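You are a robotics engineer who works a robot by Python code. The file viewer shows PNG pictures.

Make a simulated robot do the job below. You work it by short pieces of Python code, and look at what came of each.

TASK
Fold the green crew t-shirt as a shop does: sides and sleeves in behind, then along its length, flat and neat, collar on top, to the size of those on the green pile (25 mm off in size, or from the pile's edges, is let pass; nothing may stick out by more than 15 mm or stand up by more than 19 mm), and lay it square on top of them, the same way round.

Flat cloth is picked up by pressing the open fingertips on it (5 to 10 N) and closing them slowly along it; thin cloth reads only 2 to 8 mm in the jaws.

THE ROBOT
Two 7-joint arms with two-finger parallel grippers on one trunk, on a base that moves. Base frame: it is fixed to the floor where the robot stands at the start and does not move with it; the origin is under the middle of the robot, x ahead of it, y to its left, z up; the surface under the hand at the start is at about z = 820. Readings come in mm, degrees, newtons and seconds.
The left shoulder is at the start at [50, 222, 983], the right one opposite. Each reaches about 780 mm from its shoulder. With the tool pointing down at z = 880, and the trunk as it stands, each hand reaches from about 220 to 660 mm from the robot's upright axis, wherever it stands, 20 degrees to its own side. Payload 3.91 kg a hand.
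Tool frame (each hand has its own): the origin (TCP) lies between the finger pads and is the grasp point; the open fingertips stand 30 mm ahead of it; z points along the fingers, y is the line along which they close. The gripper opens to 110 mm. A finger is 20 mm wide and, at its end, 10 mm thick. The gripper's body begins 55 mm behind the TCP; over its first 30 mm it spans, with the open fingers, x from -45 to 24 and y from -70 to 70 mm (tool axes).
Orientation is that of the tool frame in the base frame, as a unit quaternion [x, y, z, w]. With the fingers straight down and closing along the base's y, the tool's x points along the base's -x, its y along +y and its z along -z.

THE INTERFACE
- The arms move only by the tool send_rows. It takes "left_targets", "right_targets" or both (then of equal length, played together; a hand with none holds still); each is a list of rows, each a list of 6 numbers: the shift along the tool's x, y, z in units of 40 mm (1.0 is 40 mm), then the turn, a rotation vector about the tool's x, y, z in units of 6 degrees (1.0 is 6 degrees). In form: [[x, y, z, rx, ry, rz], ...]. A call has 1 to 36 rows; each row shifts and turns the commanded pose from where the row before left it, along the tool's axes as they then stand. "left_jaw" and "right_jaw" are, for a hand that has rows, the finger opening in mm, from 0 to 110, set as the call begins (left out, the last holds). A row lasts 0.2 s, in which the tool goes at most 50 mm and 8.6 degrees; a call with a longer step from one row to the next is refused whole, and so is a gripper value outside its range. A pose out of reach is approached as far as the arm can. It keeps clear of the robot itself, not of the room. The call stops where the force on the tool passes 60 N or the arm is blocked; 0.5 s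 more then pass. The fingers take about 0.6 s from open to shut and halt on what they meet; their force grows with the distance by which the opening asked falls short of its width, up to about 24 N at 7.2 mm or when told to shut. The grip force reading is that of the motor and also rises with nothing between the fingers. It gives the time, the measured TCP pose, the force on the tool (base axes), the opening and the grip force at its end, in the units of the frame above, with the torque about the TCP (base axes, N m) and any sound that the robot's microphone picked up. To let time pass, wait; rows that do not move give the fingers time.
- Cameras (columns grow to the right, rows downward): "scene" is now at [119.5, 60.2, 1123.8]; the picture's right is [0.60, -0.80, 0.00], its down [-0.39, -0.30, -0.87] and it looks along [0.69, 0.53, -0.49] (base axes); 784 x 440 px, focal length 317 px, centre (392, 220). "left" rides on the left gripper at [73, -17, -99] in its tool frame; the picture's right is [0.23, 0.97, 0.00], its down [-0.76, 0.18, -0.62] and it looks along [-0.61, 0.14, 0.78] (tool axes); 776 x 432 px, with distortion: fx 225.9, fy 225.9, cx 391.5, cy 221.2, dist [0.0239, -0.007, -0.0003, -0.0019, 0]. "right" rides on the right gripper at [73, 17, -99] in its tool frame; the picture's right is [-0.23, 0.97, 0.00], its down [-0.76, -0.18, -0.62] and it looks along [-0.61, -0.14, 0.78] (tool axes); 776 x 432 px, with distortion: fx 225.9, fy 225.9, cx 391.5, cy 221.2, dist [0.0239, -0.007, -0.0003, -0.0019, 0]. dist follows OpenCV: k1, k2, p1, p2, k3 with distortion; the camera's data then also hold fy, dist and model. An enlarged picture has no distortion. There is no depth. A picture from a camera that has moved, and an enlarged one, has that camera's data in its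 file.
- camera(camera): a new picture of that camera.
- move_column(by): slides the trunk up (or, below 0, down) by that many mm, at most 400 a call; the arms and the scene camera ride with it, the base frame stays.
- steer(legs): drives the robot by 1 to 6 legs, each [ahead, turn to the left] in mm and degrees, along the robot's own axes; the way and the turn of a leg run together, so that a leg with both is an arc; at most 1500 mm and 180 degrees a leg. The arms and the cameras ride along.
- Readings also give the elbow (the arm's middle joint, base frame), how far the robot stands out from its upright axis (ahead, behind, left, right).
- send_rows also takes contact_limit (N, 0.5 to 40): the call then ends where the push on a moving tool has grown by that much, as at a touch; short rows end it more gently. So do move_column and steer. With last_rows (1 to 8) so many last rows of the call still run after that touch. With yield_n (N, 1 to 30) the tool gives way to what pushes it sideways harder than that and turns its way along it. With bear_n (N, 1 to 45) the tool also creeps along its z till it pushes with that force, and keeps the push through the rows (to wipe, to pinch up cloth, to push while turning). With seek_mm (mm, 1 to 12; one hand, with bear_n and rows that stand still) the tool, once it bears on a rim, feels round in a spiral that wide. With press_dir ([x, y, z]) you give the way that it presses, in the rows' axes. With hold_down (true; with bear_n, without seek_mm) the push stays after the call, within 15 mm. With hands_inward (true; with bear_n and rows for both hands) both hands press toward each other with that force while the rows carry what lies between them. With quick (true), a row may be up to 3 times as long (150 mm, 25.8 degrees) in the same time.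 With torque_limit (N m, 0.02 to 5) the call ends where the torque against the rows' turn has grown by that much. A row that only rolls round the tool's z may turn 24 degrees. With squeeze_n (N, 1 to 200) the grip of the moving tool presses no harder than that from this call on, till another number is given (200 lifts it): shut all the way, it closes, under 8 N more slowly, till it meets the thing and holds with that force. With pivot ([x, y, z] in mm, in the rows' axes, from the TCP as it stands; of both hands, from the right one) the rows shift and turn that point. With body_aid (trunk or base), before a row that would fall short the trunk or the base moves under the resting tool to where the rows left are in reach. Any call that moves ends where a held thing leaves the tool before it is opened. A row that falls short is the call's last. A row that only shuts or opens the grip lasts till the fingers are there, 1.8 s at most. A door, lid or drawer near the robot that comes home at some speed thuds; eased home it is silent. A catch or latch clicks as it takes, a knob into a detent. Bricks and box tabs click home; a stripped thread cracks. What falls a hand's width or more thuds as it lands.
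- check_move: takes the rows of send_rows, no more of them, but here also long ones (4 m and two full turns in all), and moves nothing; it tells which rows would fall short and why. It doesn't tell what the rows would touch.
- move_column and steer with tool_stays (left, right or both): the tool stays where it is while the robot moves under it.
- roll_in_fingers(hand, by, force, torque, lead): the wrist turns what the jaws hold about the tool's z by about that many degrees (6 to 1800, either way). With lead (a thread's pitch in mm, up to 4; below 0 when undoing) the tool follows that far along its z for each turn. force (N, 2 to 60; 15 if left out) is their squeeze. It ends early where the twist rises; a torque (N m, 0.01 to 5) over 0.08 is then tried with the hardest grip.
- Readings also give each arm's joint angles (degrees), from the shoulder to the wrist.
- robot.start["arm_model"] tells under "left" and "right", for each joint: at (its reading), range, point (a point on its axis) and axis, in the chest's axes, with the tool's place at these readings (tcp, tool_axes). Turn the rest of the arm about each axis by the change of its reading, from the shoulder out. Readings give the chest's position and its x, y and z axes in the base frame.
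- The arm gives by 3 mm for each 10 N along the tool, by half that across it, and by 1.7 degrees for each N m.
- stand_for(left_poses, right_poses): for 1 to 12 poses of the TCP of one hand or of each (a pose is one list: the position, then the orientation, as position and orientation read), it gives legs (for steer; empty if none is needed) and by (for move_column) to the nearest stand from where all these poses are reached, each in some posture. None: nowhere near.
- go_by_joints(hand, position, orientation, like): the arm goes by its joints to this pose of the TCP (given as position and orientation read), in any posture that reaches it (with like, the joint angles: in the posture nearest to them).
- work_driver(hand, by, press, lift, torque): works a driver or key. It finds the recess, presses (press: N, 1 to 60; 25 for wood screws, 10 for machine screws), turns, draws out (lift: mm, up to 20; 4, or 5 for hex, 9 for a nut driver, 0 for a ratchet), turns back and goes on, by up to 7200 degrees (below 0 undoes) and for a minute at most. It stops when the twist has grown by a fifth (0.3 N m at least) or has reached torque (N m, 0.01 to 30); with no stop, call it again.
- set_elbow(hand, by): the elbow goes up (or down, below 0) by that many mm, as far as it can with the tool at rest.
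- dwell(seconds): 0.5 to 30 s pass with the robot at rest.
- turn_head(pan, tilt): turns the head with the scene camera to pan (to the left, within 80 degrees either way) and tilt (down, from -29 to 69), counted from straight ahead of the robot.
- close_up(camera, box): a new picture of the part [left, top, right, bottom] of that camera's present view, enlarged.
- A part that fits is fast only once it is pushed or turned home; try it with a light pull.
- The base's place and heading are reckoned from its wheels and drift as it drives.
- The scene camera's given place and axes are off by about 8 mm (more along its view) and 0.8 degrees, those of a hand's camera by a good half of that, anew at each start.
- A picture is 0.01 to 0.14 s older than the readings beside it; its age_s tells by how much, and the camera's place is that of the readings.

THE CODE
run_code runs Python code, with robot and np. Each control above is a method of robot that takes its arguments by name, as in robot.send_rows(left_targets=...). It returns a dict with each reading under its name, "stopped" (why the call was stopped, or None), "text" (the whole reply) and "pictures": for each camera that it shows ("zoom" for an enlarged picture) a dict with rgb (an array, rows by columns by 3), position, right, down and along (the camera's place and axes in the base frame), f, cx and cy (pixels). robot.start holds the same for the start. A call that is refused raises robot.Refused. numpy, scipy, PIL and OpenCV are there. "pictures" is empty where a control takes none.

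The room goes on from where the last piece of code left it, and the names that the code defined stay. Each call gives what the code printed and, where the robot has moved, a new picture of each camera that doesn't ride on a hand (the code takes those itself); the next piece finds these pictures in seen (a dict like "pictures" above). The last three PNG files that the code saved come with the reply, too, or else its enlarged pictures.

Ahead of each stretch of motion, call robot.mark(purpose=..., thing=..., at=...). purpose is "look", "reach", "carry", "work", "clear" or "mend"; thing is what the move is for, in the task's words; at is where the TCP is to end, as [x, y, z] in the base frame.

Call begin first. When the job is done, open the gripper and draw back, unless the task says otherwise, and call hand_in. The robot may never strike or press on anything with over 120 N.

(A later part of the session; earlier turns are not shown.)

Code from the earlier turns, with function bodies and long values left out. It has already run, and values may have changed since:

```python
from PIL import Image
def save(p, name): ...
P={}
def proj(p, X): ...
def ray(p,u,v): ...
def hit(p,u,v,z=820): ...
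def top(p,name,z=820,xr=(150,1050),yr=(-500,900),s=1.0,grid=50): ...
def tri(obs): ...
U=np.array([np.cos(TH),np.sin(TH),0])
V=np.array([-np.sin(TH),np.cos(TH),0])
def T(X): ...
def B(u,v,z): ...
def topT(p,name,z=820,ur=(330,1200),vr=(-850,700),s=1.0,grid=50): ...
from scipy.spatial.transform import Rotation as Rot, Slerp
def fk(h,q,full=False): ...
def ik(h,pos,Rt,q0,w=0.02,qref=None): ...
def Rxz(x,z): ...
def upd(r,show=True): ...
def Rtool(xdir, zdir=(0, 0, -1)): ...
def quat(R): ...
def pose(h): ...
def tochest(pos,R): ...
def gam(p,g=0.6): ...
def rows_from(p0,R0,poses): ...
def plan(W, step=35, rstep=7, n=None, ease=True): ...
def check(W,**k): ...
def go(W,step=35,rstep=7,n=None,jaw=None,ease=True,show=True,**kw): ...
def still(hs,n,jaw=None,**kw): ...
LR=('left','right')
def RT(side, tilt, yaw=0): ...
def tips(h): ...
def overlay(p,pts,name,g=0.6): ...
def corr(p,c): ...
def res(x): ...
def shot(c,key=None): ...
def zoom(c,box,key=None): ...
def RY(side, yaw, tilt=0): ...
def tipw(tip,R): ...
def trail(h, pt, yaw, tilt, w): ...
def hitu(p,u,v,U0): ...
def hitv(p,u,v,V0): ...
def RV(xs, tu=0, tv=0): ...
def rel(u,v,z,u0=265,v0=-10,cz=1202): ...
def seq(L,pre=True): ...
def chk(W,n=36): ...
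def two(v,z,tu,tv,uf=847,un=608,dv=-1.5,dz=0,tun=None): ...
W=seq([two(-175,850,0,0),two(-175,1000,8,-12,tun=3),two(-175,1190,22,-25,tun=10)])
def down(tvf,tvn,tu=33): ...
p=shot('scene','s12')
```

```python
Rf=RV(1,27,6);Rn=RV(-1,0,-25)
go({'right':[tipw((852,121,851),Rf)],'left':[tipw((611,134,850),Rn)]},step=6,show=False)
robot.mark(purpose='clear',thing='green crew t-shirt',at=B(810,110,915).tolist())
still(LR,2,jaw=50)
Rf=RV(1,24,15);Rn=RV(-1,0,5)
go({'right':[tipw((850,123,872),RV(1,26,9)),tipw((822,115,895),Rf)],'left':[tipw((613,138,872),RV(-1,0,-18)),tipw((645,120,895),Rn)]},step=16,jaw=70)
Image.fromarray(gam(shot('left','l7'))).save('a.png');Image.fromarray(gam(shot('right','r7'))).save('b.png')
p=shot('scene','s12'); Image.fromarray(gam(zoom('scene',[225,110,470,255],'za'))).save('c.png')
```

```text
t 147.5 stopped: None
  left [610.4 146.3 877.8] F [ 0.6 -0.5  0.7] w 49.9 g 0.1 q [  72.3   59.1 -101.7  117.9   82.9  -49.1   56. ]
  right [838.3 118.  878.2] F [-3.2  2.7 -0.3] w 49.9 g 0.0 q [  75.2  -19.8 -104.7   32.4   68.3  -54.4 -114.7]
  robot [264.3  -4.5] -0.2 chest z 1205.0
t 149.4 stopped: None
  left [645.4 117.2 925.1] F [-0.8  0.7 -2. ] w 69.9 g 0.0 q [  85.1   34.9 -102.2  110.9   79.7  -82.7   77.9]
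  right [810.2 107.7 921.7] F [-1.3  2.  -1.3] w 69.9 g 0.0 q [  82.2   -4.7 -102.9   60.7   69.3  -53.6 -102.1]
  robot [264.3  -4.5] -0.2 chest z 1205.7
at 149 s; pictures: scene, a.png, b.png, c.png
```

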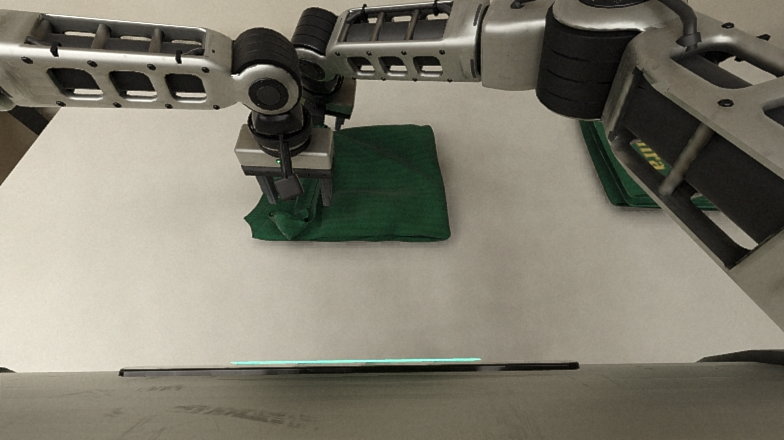

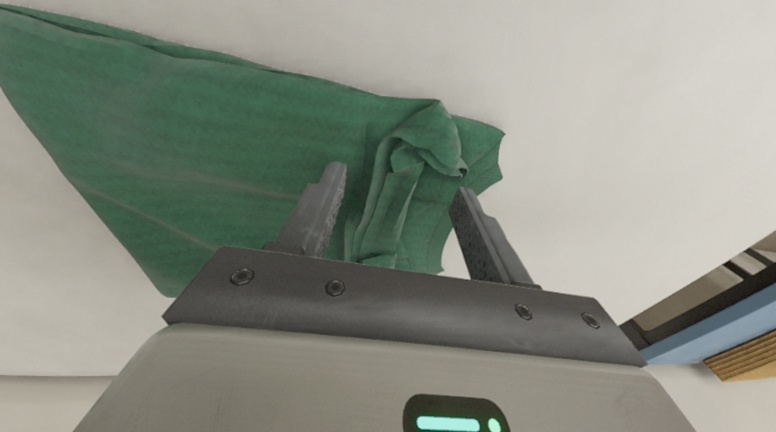

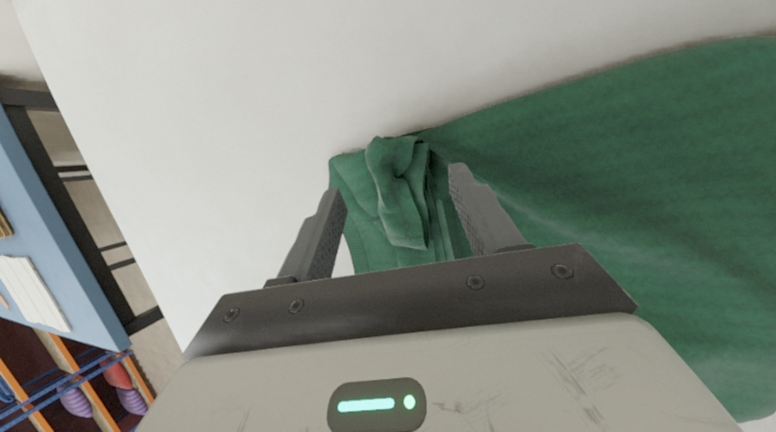

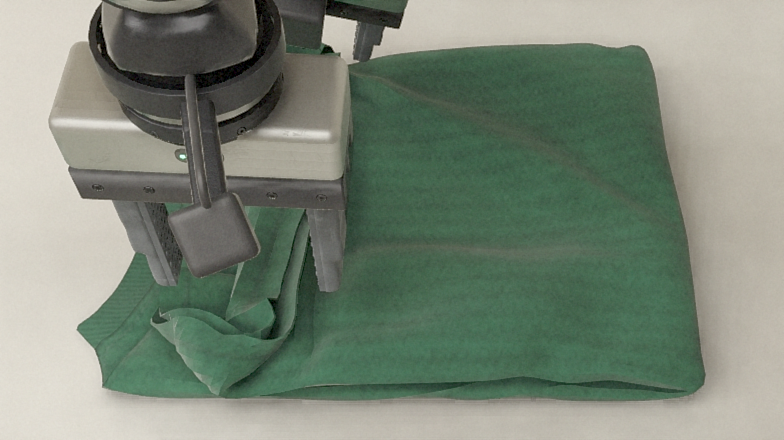

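```python
Image.fromarray(gam(zoom('left',[310,85,510,275],'zb'))).save('a.png');Image.fromarray(gam(zoom('right',[320,120,500,270],'zd'))).save('b.png')
Image.fromarray(gam(zoom('scene',[235,170,365,245],'zc'))).save('c.png')
```

```text
at 149 s; pictures: a.png, b.png, c.png
```

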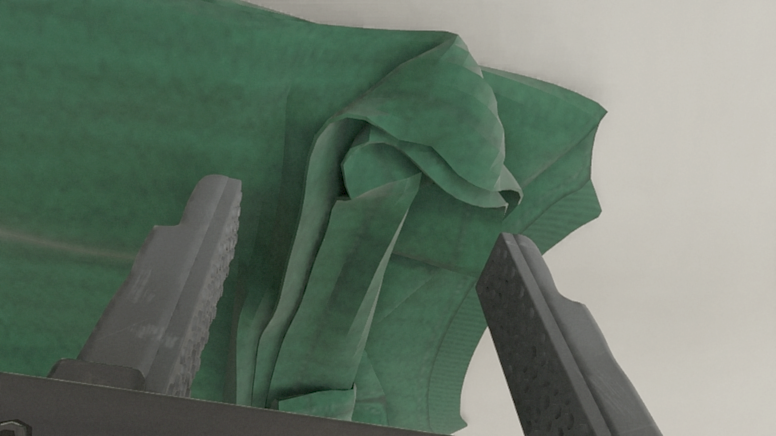

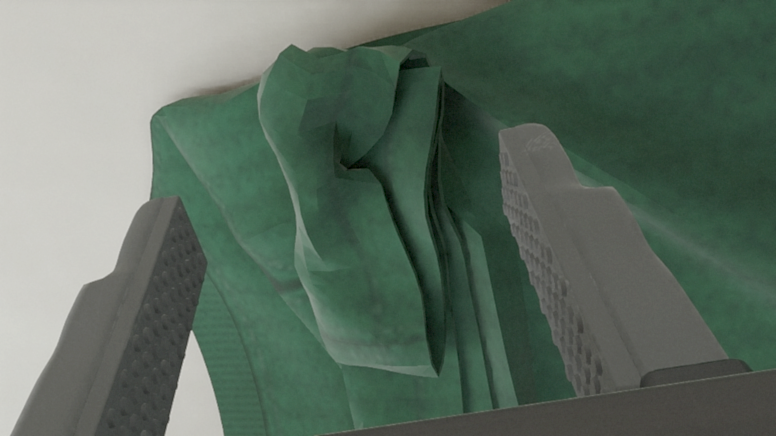

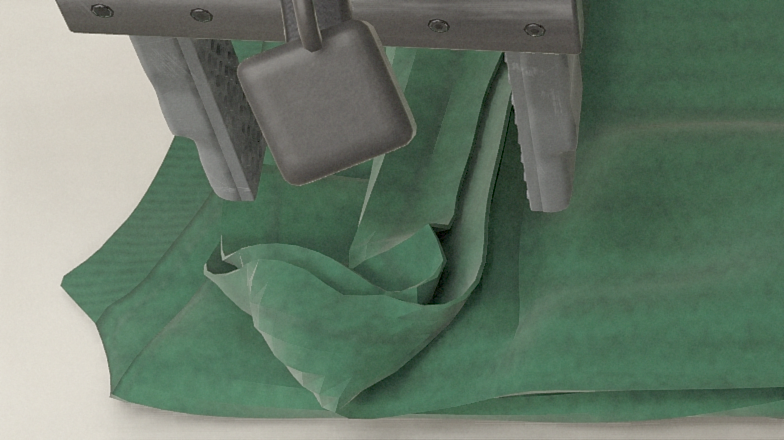

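```python
for n,o in [('back corner',[('zc',452,224),('zb',337,198)]),('flap tip',[('zc',222,236),('zb',506,213)]),('corner',[('zc',335,412),('zb',457,35)]),('far flap end',[('zd',437,376),('zb',280,401)]),('far flap end2',[('zd',340,365),('zb',355,390)]),('valley',[('zc',350,265),('zb',420,174)]),('shoulder',[('zc',111,396),('zb',607,110)]),('fold corner',[('za',703,378),('l7',-5,8)]),('hump',[('zc',442,262),('zb',342,165)])]:
    X,e=tri([(P[k],u,v) for k,u,v in o]);print(n,T(X),e)
for k,uv in [('zb',(310,150)),('zb',(285,280)),('zb',(255,380)),('zb',(235,360)),('zd',(482,237)),('zd',(510,400)),('zd',(443,70)),('zd',(290,45))]:
    print(k,uv,T(hit(P[k],*uv,845)),T(hit(P[k],*uv,855)),T(hit(P[k],*uv,865)))
```

```text
back corner [657.2 117.1 851.7] [0.5 0.5]
flap tip [652.2 181.  853.6] [1. 1.]
corner [600.  144.  845.2] [0.1 0.1]
far flap end [761.2 110.9 856.1] [0.6 0.6]
far flap end2 [761.6 147.4 844.5] [1.7 1.7]
valley [641.3 142.8 856. ] [0.1 0.1]
shoulder [615.8 216.4 826.4] [0.1 0.1]
fold corner [ 611.2 -120.   826.9] [4.8 4.8]
hump [642.8 116.5 855.3] [0.6 0.6]
zb (310, 150) [644.  105.8 845. ] [640.  104.7 855. ] [636.  103.6 865. ]
zb (285, 280) [700.  105.1 845. ] [692.7 104.1 855. ] [685.5 103.1 865. ]
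zb (255, 380) [760.5  99.4 845. ] [749.8  98.7 855. ] [739.1  98.  865. ]
zb (235, 360) [748.3  89.  845. ] [738.3  88.9 855. ] [728.3  88.8 865. ]
zd (482, 237) [799.2  93.1 845. ] [801.2  91.5 855. ] [803.3  89.8 865. ]
zd (510, 400) [747.4  91.8 845. ] [752.2  90.2 855. ] [757.   88.6 865. ]
zd (443, 70) [846.8  97.1 845. ] [846.4  95.2 855. ] [845.9  93.3 865. ]
zd (290, 45) [863.1 140.1 845. ] [861.8 135.9 855. ] [860.5 131.8 865. ]
at 149 s; pictures: none, as the robot has not moved
```

```python
def trailV(pt,R,w):
    y=R[:,1]; y=y if y@V>0 else -y
    return (B(*pt)+y*w/2-30*R[:,2],R)
w=70
Rf=RV(1,17,32);Rn=RV(-1,0,28)
WR=[trailV(p,Rf,w) for p in [(822,76,868),(822,78,848),(822,110,847),(822,150,847),(822,195,845),(820,205,875)]]
WL=[trailV(p,Rn,w) for p in [(648,86,866),(648,88,845),(648,120,844),(648,160,843),(648,210,841),(648,222,872)]]
W={'left':WL,'right':WR}
print(chk(W))
```

```text
right hand would fall short: row 31, 32 (row 31: joint 2 at its end (1 is at the shoulder); short by 3.0 mm and 0.0 degrees; the last pose is in reach with the trunk moved by -50.0 mm; with body_aid the robot looks for a place from which the rows are in reach)
at 149 s; pictures: scene
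```

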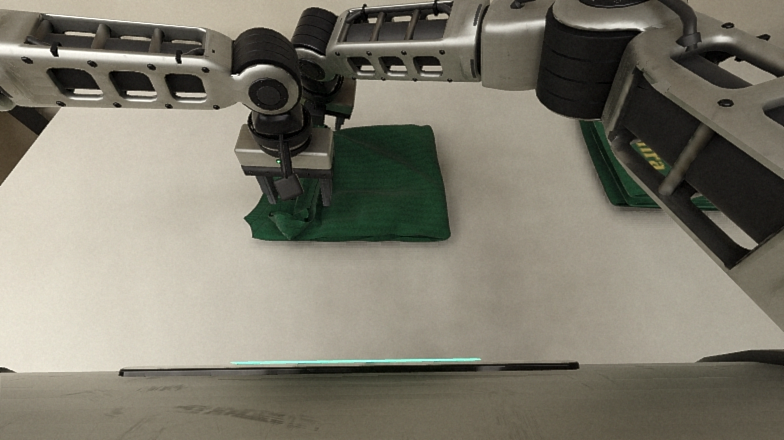

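```python
Rf2=RV(1,18,40)
WR=[trailV(p,R,w) for p,R in zip([(822,76,868),(822,78,849),(822,110,848),(822,150,848),(822,195,846),(820,205,875)],[Rf,Rf,Rf,Rf,Rf2,Rf2])]
W={'left':WL,'right':WR}
print(chk(W))
robot.mark(purpose='work',thing='green crew t-shirt: stroke the hem flat',at=WL[-1][0].tolist())
go({h:W[h][:4] for h in W},step=14)
Image.fromarray(gam(shot('left','l7'))).save('a.png');Image.fromarray(gam(shot('right','r7'))).save('b.png')
p=shot('scene','s12'); Image.fromarray(gam(zoom('scene',[225,110,470,255],'za'))).save('c.png')
```

```text
every row is in reach
t 152.1 stopped: None
  left [648.6 176.8 885.6] F [-0.3 -4.1  1.3] w 70.0 g 0.2 q [  85.2   28.6 -113.9  104.3   73.8  -93.2   80.1]
  right [813.1 164.8 890.1] F [-3.3  1.   0.2] w 69.9 g 0.1 q [  71.8  -11.5  -94.    42.6   80.9  -41.4 -120.4]
  robot [264.3  -4.5] -0.2 chest z 1205.6
at 152 s; pictures: scene, a.png, b.png, c.png
```

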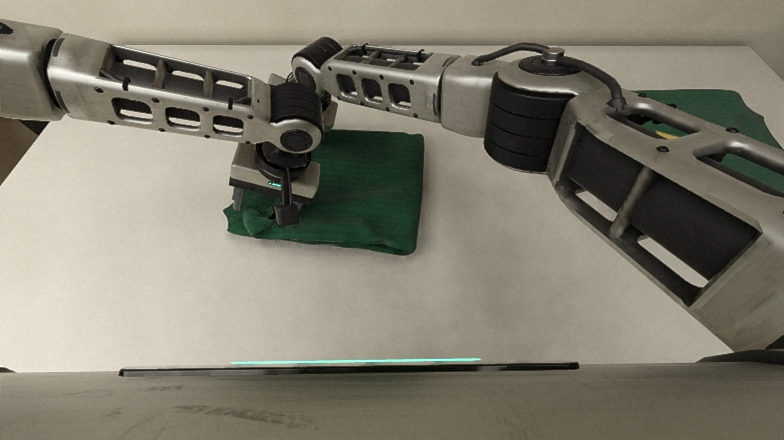

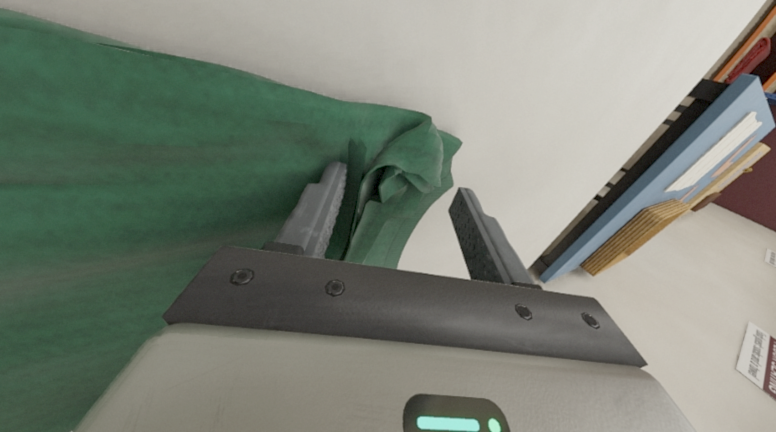

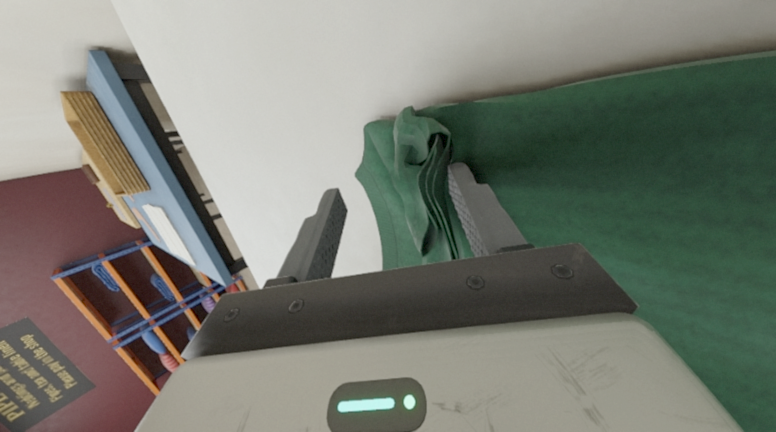

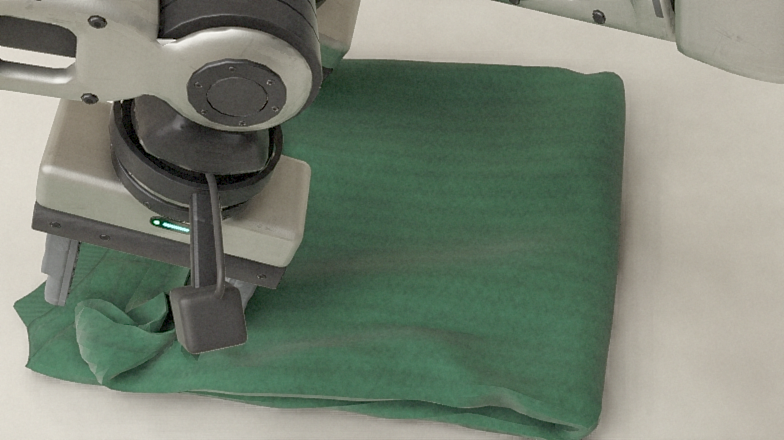

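```python
robot.mark(purpose='mend',thing='green crew t-shirt: lift off to see it',at=B(640,250,960).tolist())
W={'left':[(pose('left')[0]+[0,0,30],Rn),(B(660,290,985),RV(-1,0,0))],'right':[(pose('right')[0]+[0,0,30],Rf),(B(800,-10,985),RV(1,10,10))]}
print(chk(W))
go(W,step=25)
Image.fromarray(gam(shot('left','l7'))).save('a.png');Image.fromarray(gam(shot('right','r7'))).save('b.png')
p=shot('scene','s12'); Image.fromarray(gam(zoom('scene',[200,115,450,262],'za'))).save('c.png')
```

```text
every row is in reach
t 154.9 stopped: None
  left [659.1 289.9 984.7] F [-0.2 -1.8 -0.7] w 69.9 g 0.0 q [  95.1   67.  -102.5  113.2   88.6  -82.    46.3]
  right [800.8 -11.3 984.3] F [-2.   3.1 -0.3] w 69.9 g 0.1 q [  89.1   13.6  -96.4   72.8   88.   -69.5 -119.7]
  robot [264.3  -4.5] -0.2 chest z 1207.5
at 155 s; pictures: scene, a.png, b.png, c.png
```

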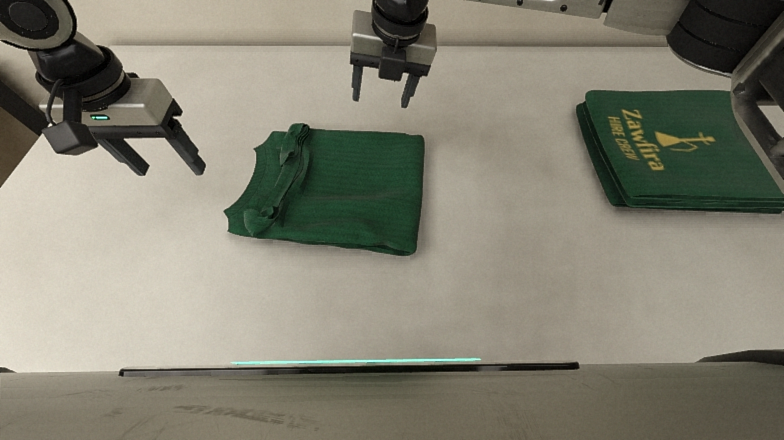

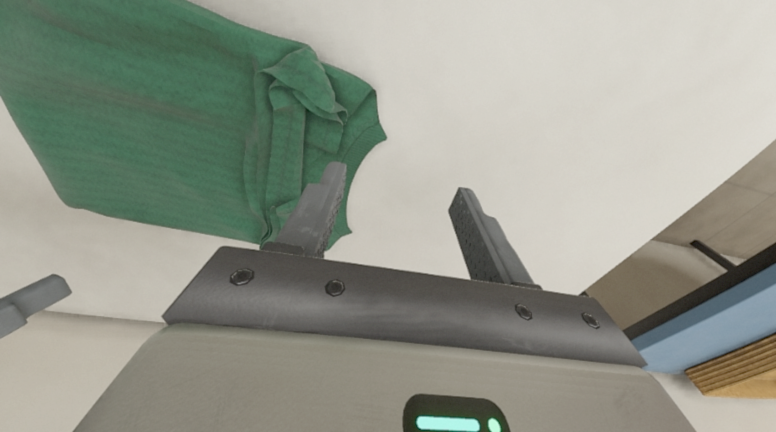

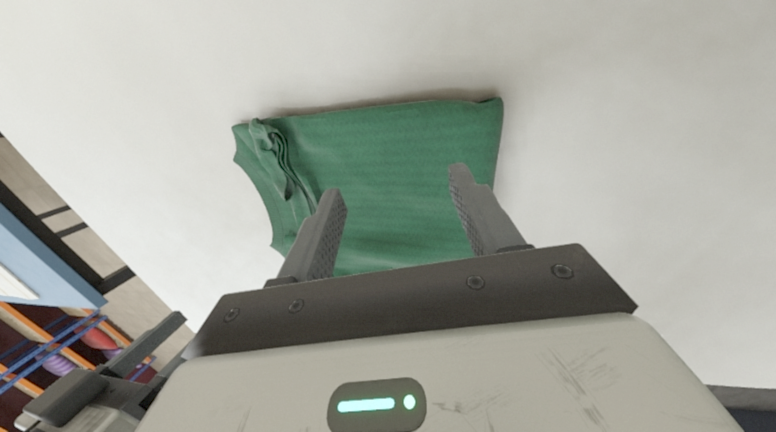

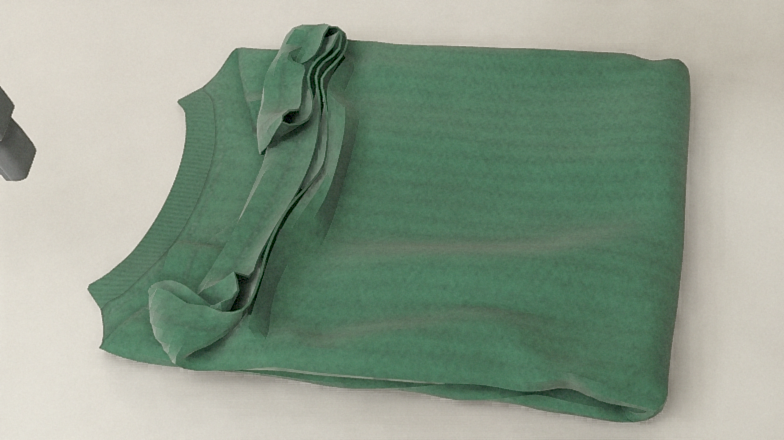

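```python
topT(P['za'],'t0.png',z=842,ur=(540,900),vr=(-120,320),s=2.5,grid=20)
Image.fromarray(gam(zoom('left',[220,30,400,260],'zb'))).save('a.png');Image.fromarray(gam(zoom('scene',[215,115,345,245],'zc'))).save('b.png')
print(P['zb']['rgb'].shape,P['zc']['rgb'].shape)
```

```text
(436, 776, 3) (440, 784, 3)
at 155 s; pictures: t0.png, a.png, b.png
```

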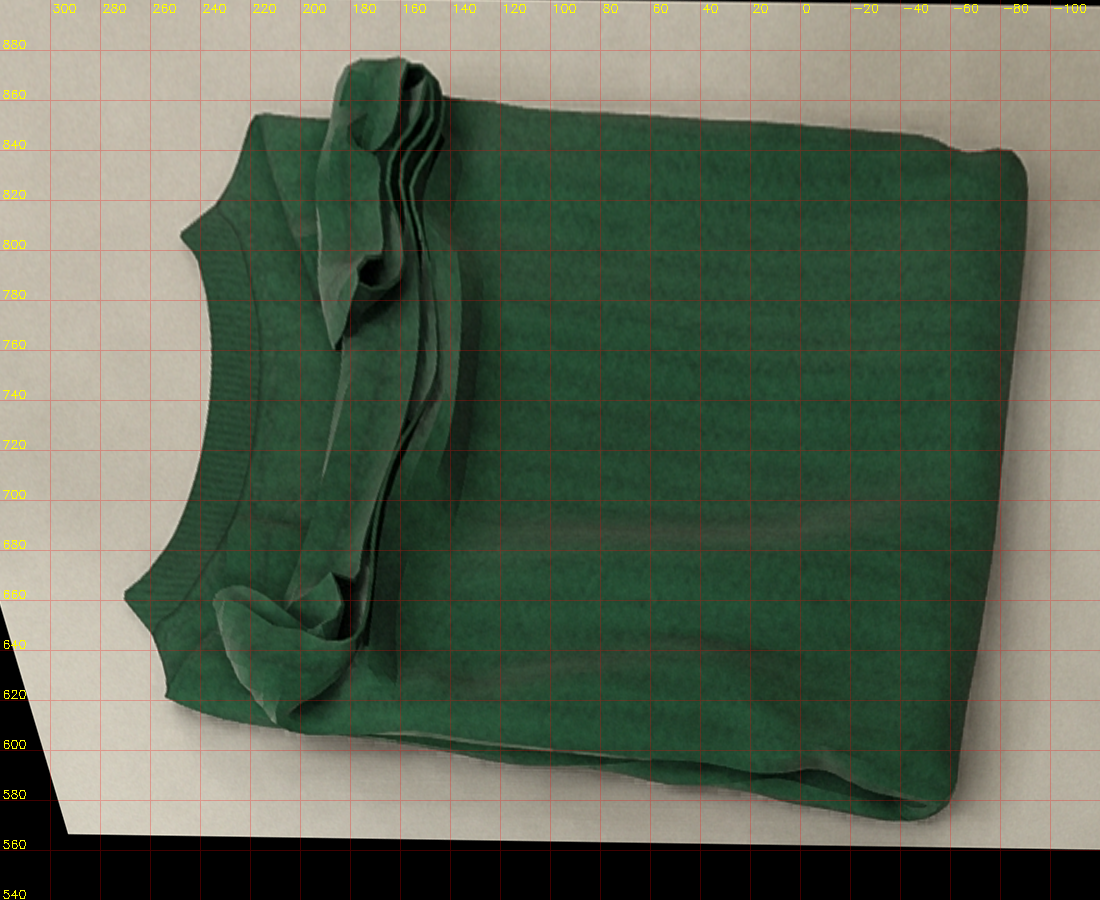

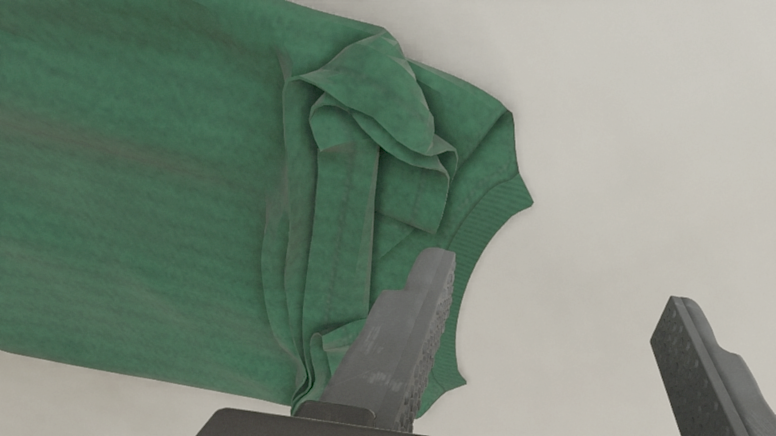

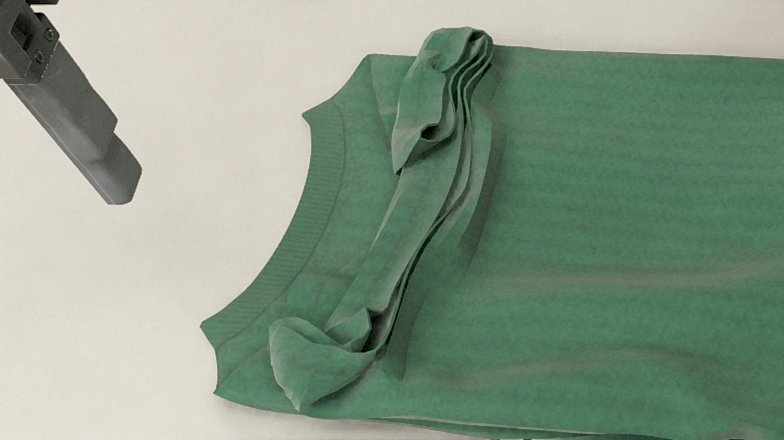

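```python
def Rz(deg): return Rot.from_rotvec([0,0,np.radians(deg)]).as_matrix()
Rp=Rz(-5)@Rot.from_rotvec(U*np.radians(10)).as_matrix()@RY('right',0)
w=110
Rs=Rz(-5)@RV(-1,0,22)
Wp={'right':[tipw((745,-25,915),Rz(35)@Rp),tipw((714,-30,870),Rp),tipw((714,-30,848),Rp)],
    'left':[trailV((740,190,925),Rz(-3)@RV(-1,0,10),w),trailV((815,120,890),Rs,w),trailV((824,112,866),Rs,w)]}
S1=[trailV(p,Rs,w) for p in [(825,112,838),(829,150,837),(833,195,836),(837,232,835),(837,245,870)]]
print(chk({'right':Wp['right']+[Wp['right'][-1]]*5,'left':Wp['left']+S1}))
```

```text
every row is in reach
at 155 s; pictures: scene
```

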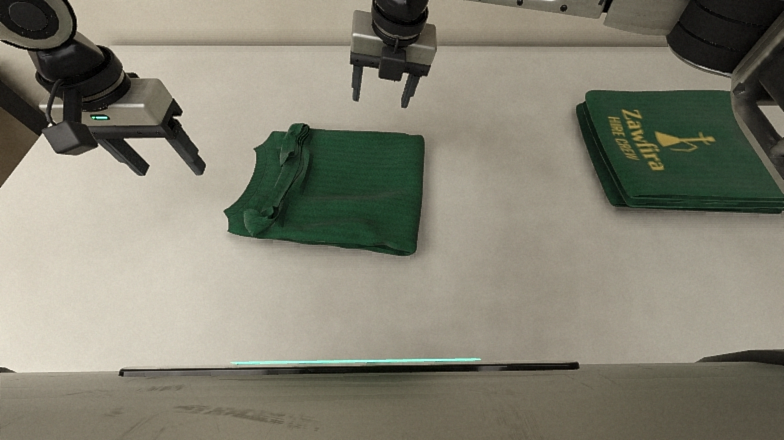

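```python
robot.mark(purpose='mend',thing='green crew t-shirt: hold it down and stroke the hem flat',at=Wp['right'][-1][0].tolist())
go(Wp,step=26,jaw=110)
r=still(['right'],9,bear_n=10,hold_down=True)
robot.mark(purpose='mend',thing='green crew t-shirt: hold it down and stroke the hem flat',at=S1[-1][0].tolist())
go({'left':S1},step=14)
Image.fromarray(gam(shot('left','l7'))).save('a.png');Image.fromarray(gam(shot('right','r7'))).save('b.png')
Image.fromarray(gam(zoom('scene',[200,115,450,262],'za'))).save('c.png')
```

```text
t 158.7 stopped: None
  left [827.6 151.6 914.3] F [-0.2 -0.5  0.9] w 109.9 g 0.0 q [  85.2   11.  -107.1   53.9   79.8  -87.    41.1]
  right [714.2 -35.  876.5] F [-2.3  2.   0.7] w 109.9 g 0.2 q [  80.3   20.4 -103.5   86.6   84.5  -63.3  -17.8]
  robot [264.3  -4.5] -0.2 chest z 1204.7
t 160.7 stopped: None
  left [826.9 151.5 914.9] F [-0.3 -0.1  1.1] w 109.9 g 0.0 q [  85.2   11.1 -107.1   54.1   79.7  -86.9   41.2]
  right [714.7 -31.5 859.1] F [-2.9 -1.6  9.3] w 109.8 g 0.1 q [  78.2   19.  -103.9   84.    83.3  -61.9  -18.5]
  robot [264.3  -4.5] -0.2 chest z 1204.9
t 165.0 stopped: None
  left [841.3 284.8 918.2] F [-0.5 -2.7 -2.1] w 109.9 g 0.0 q [  86.7   26.4 -109.1   56.4   78.9  -81.2   28.9]
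  right [714.8 -31.3 859.1] F [-2.8 -1.4  9.2] w 109.9 g 0.0 q [  78.1   19.  -103.9   83.9   83.4  -61.9  -18.6]
  robot [264.3  -4.5] -0.2 chest z 1205.3
at 165 s; pictures: scene, a.png, b.png, c.png
```

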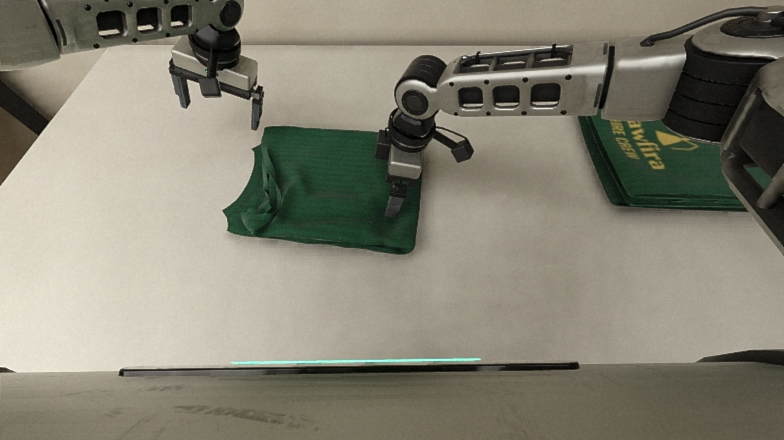

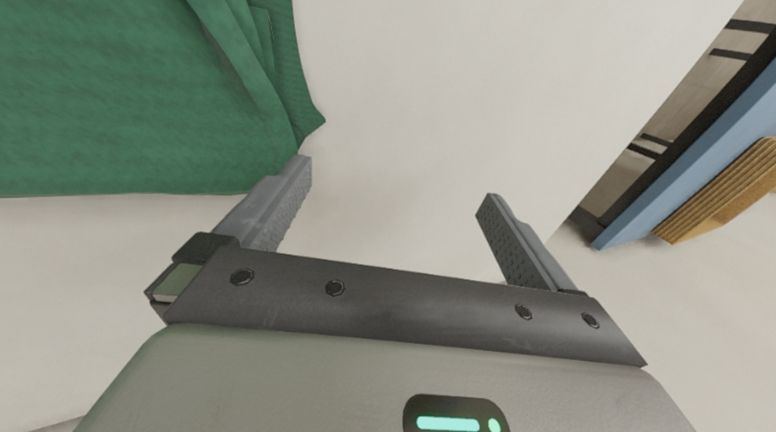

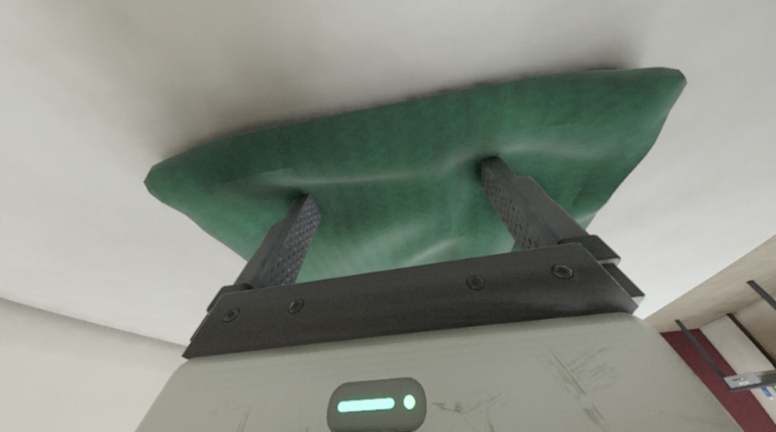

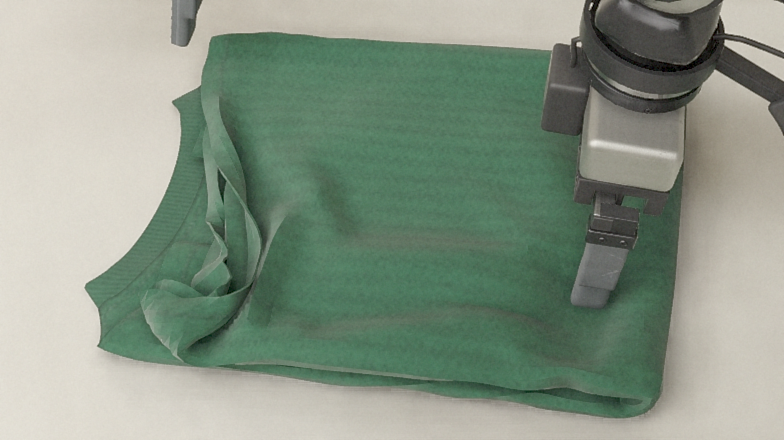

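```python
Rs2=Rz(3)@RV(-1,0,22)
S2=[trailV(p,Rs2,w) for p in [(760,200,895),(665,140,880),(655,132,858),(654,134,838),(650,175,837),(644,220,836),(638,262,835),(636,275,870)]]
print(chk({'left':S2}))
robot.mark(purpose='mend',thing='green crew t-shirt: hold it down and stroke the hem flat',at=S2[-1][0].tolist())
go({'left':S2},step=17)
Image.fromarray(gam(shot('left','l7'))).save('a.png')
Image.fromarray(gam(zoom('scene',[200,115,450,262],'za'))).save('c.png')
```

```text
every row is in reach
t 170.9 stopped: None
  left [633.6 314.  917.9] F [-1.9 -2.6 -2.8] w 109.9 g 0.1 q [  95.    58.  -118.8  115.7   71.3  -86.7   64.5]
  right [714.9 -30.8 859.2] F [-2.2 -0.9  8.7] w 109.8 g 0.1 q [  78.5   18.8 -104.3   83.9   83.7  -61.7  -18.5]
  robot [264.3  -4.5] -0.2 chest z 1204.5
at 171 s; pictures: scene, a.png, c.png
```

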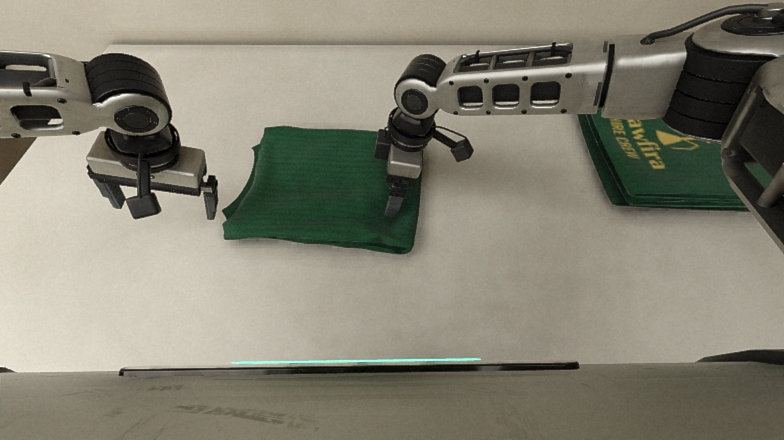

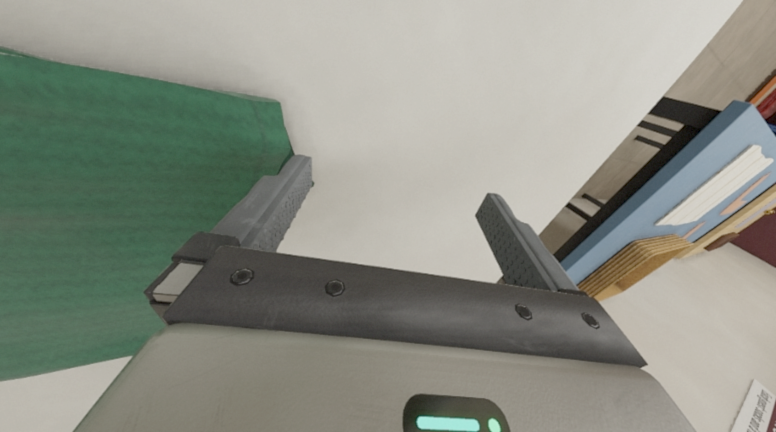

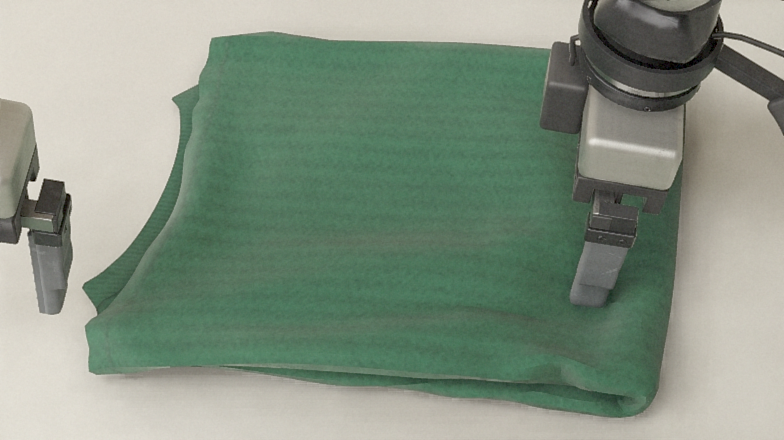

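```python
robot.mark(purpose='reach',thing='green crew t-shirt: to slide it to the table edge',at=B(716,0,880).tolist())
Rl=Rz(-6)@RY('left',0);Rr=Rz(-6)@RY('right',0)
W={'right':[(pose('right')[0]+[0,0,35],pose('right')[1]),(B(790,-40,935),Rr)],'left':[(B(660,310,935),Rz(-20)@RV(-1,0,14)),(B(800,260,935),Rl)]}
print(chk(W))
go(W,step=30)
upd(robot.steer(legs=[[-112,0]]))
p=shot('scene','s13');p=zoom('scene',[215,100,455,235],'za'); Image.fromarray(gam(p)).save('c.png')
topT(P['s13'],'t0.png',z=838,ur=(540,900),vr=(-120,320),s=2.5,grid=20)
Image.fromarray(gam(shot('left','l7'))).save('a.png')
```

```text
every row is in reach
t 175.3 stopped: None
  left [800.6 260.7 935.9] F [-2.1 -1.4 -1.1] w 109.9 g 0.0 q [  91.5   39.2 -109.    72.1   96.7  -73.4  -63.9]
  right [790.  -40.4 929.5] F [-1.7  0.5 -1.3] w 109.9 g 0.2 q [  85.3    8.8 -100.3   62.2   91.2  -78.   -30.7]
  robot [264.3  -4.5] -0.2 chest z 1206.6
t 176.8 stopped: None
  left [691.  262.3 935.8] F [ 0.2  0.7 -0.8] w 109.9 g 0.0 q [  91.5   39.3 -109.    72.1   96.7  -73.4  -63.8]
  right [681.7 -38.9 929.9] F [-1.   1.2 -0.3] w 109.9 g 0.1 q [  85.3    8.8 -100.3   62.2   91.2  -78.   -30.7]
  robot [150.8  -5.2] -0.0 chest z 1206.6
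at 177 s; pictures: scene, c.png, t0.png, a.png
```

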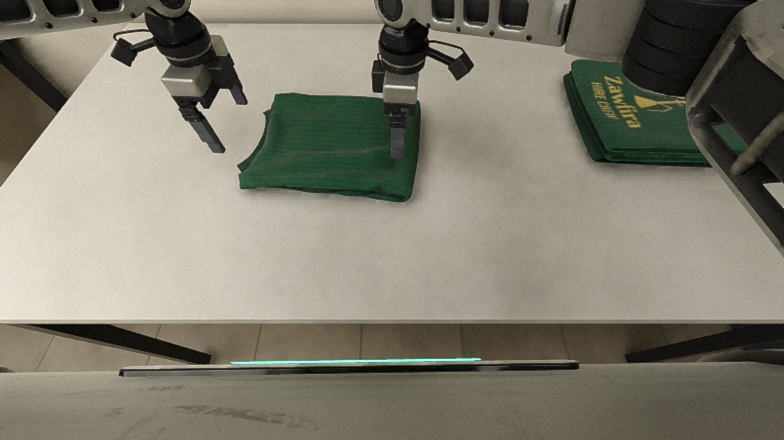

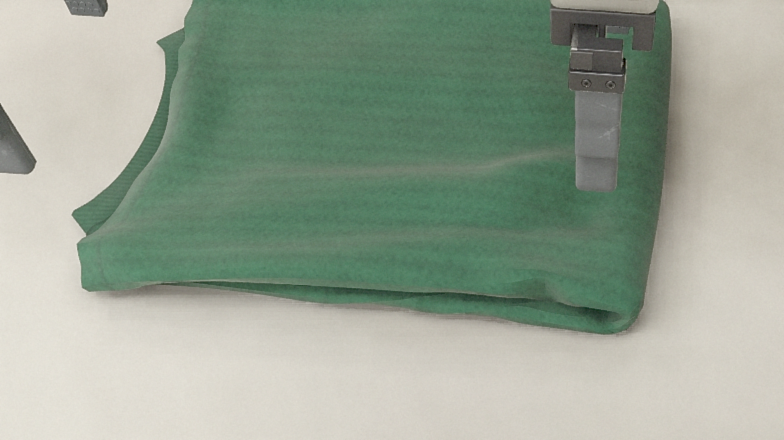

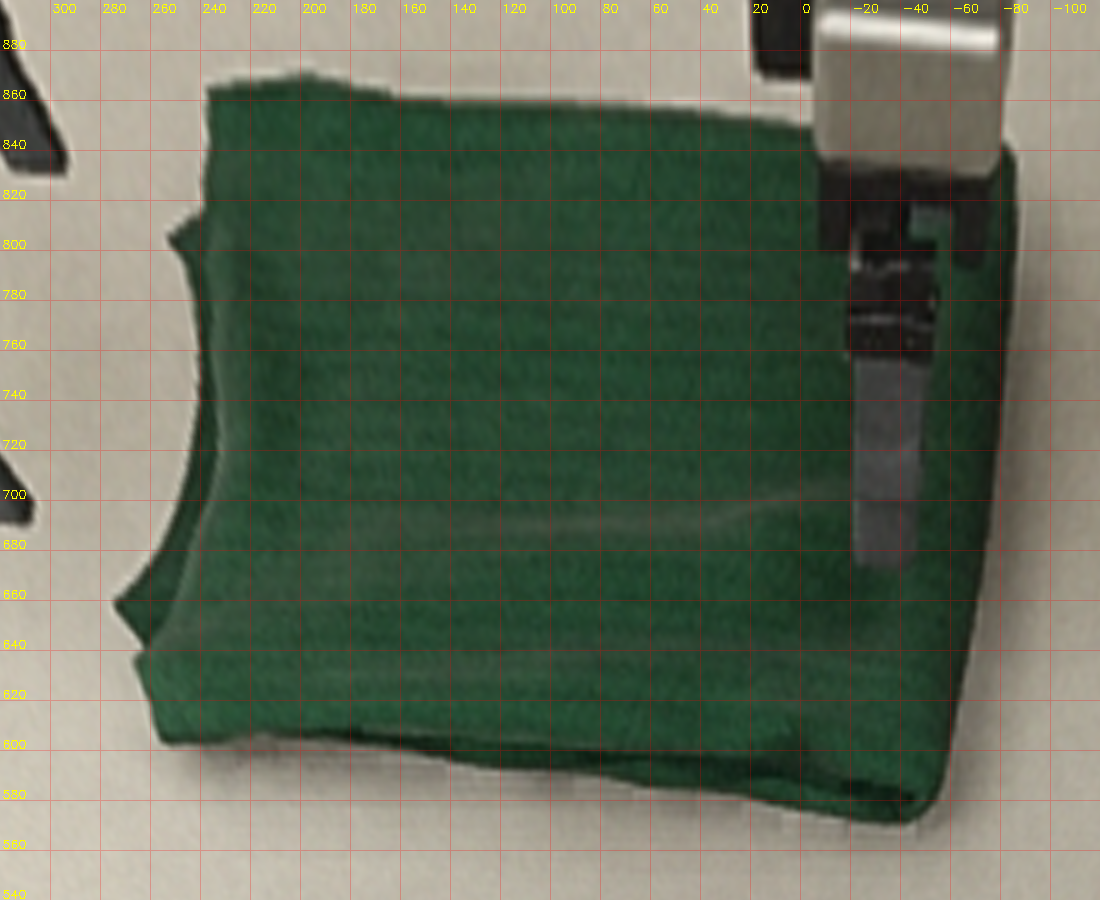

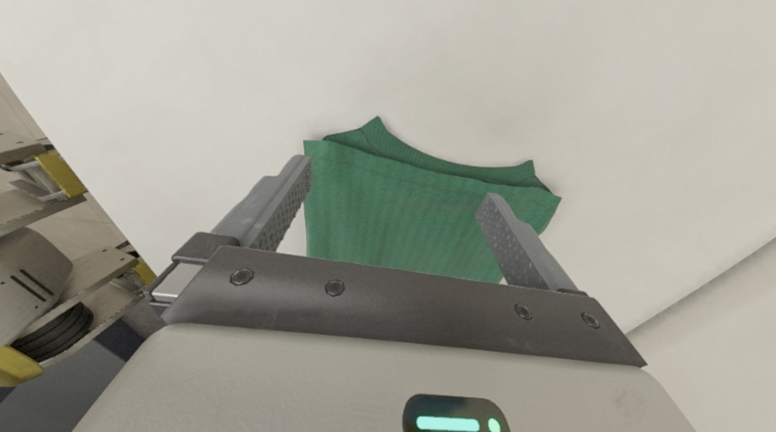

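```python
def pair(f,z):
    c=np.array([726,101.5])+f*(np.array([497.5,-95])-np.array([726,101.5])); yaw=-6-84.9*f
    a=np.array([-np.sin(np.radians(yaw)),np.cos(np.radians(yaw))])
    return tipw((*(c-92.5*a),z),RY('right',yaw)),tipw((*(c+92.5*a),z),RY('left',yaw))
print(chk(seq([pair(0,880),pair(0,832)]+[pair(f,832) for f in np.linspace(0.1,1,10)])))
```

```text
every row is in reach
at 177 s; pictures: scene
```

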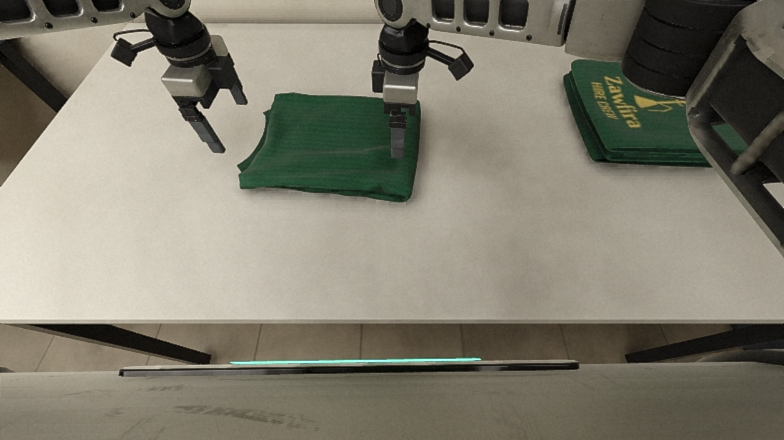

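```python
go(seq([pair(0,872),pair(0,842)]),step=22,show=False)
still(LR,7,bear_n=5)
robot.mark(purpose='carry',thing='green crew t-shirt: slide its fold end over the table edge',at=pair(1,830)[0][0].tolist())
def slide(fs):
    zr=pose('right')[0][2];zl=pose('left')[0][2];W=seq([pair(f,830) for f in fs])
    for h,z in (('right',zr),('left',zl)): W[h]=[(np.r_[p[:2],z],R) for p,R in W[h]]
    return W
go(slide(np.linspace(0.05,0.3,6)),step=16,rstep=4,bear_n=5)
p=shot('scene','s13');Image.fromarray(gam(zoom('scene',[230,90,530,270],'za'))).save('c.png')
Image.fromarray(gam(shot('left','l7'))).save('a.png');Image.fromarray(gam(shot('right','r7'))).save('b.png')
```

```text
t 181.3 stopped: None
  left [735.9 193.5 865.9] F [ 0.7 -0.3  1.7] w 109.9 g 0.0 q [  80.    19.4 -105.3   45.8   96.1  -70.3  -69.4]
  right [717.    9.7 865.5] F [-1.8  1.9  2.5] w 109.9 g 0.0 q [ 74.5 -18.1 -97.9  11.8  90.1 -75.  -53.4]
  robot [150.3  -5.2] -0.0 chest z 1206.6
t 183.8 stopped: None
  left [706.3 120.8 859.8] F [-0.8  0.8  4.7] w 109.9 g 0.1 q [  79.6   16.3 -104.9   55.7   91.5  -69.8  -80.6]
  right [609.1 -36.  861.2] F [2.6 3.8 5.4] w 109.8 g 0.0 q [  76.8   14.6 -101.4   79.9   79.2  -73.2    9.8]
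  robot [150.3  -5.2] -0.0 chest z 1206.6
at 184 s; pictures: scene, c.png, a.png, b.png
```

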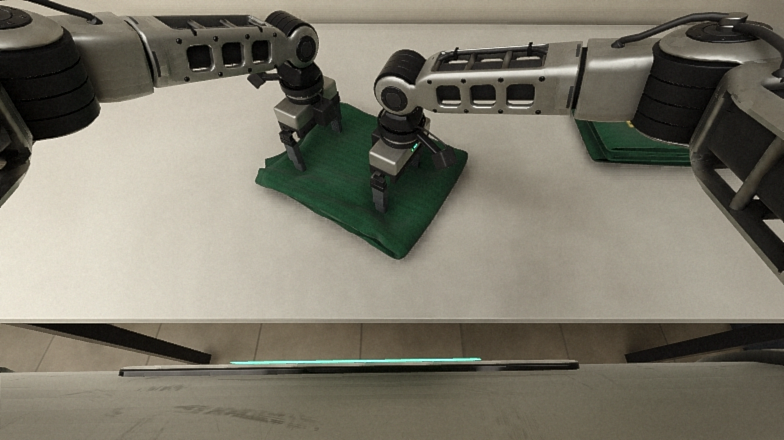

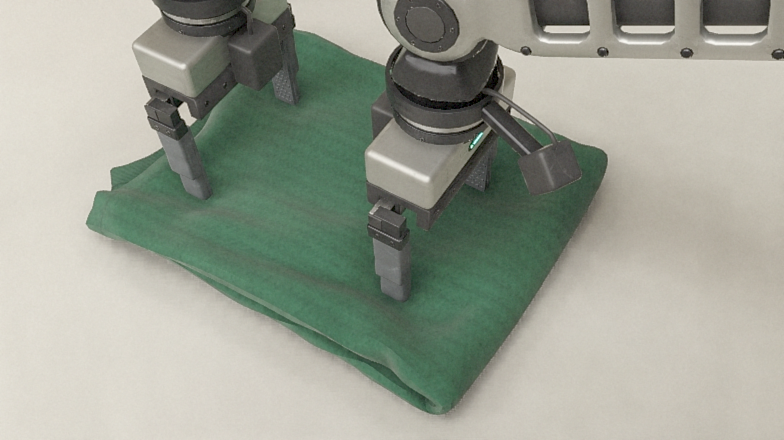

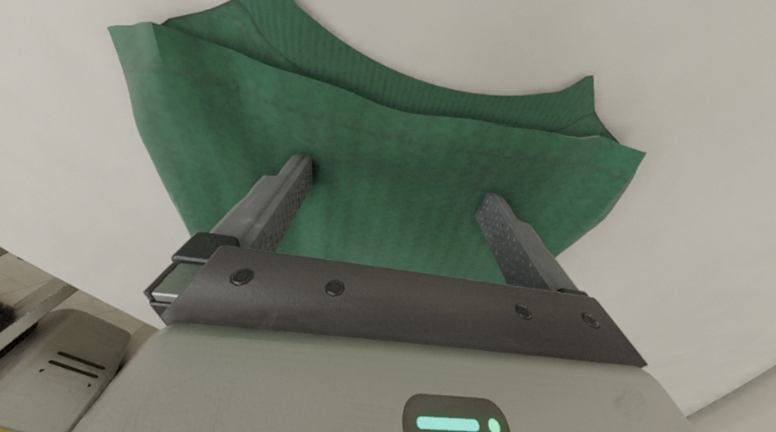

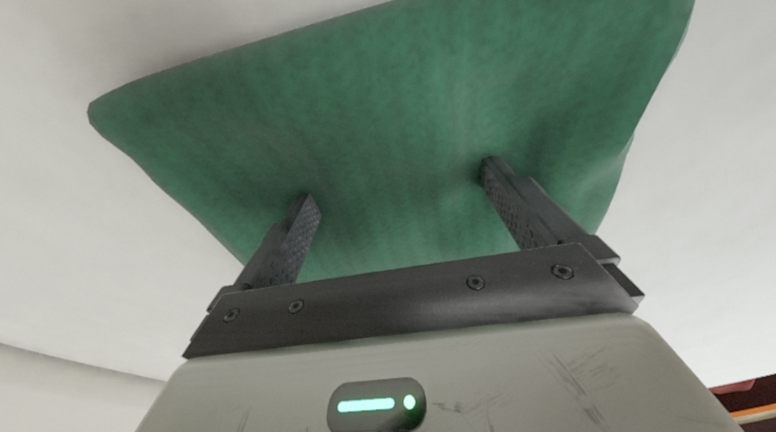

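```python
go(slide(np.linspace(0.35,1,14)),step=16,rstep=4,bear_n=5)
p=shot('scene','s13');Image.fromarray(gam(zoom('scene',[300,130,660,370],'za'))).save('c.png')
Image.fromarray(gam(shot('left','l8'))).save('a.png');Image.fromarray(gam(shot('right','r8'))).save('b.png')
```

```text
t 188.1 stopped: None
  left [589.4 -95.8 859.3] F [1.  1.5 5.1] w 110.0 g 0.5 q [  76.7   -7.  -103.9   62.6   83.5  -73.1 -108.8]
  right [405.  -93.6 861.3] F [2.5 3.7 3.7] w 109.9 g 0.1 q [  64.8   33.8 -102.2  128.8   57.3  -84.    99.7]
  robot [150.3  -5.2] -0.0 chest z 1206.6
at 188 s; pictures: scene, c.png, a.png, b.png
```

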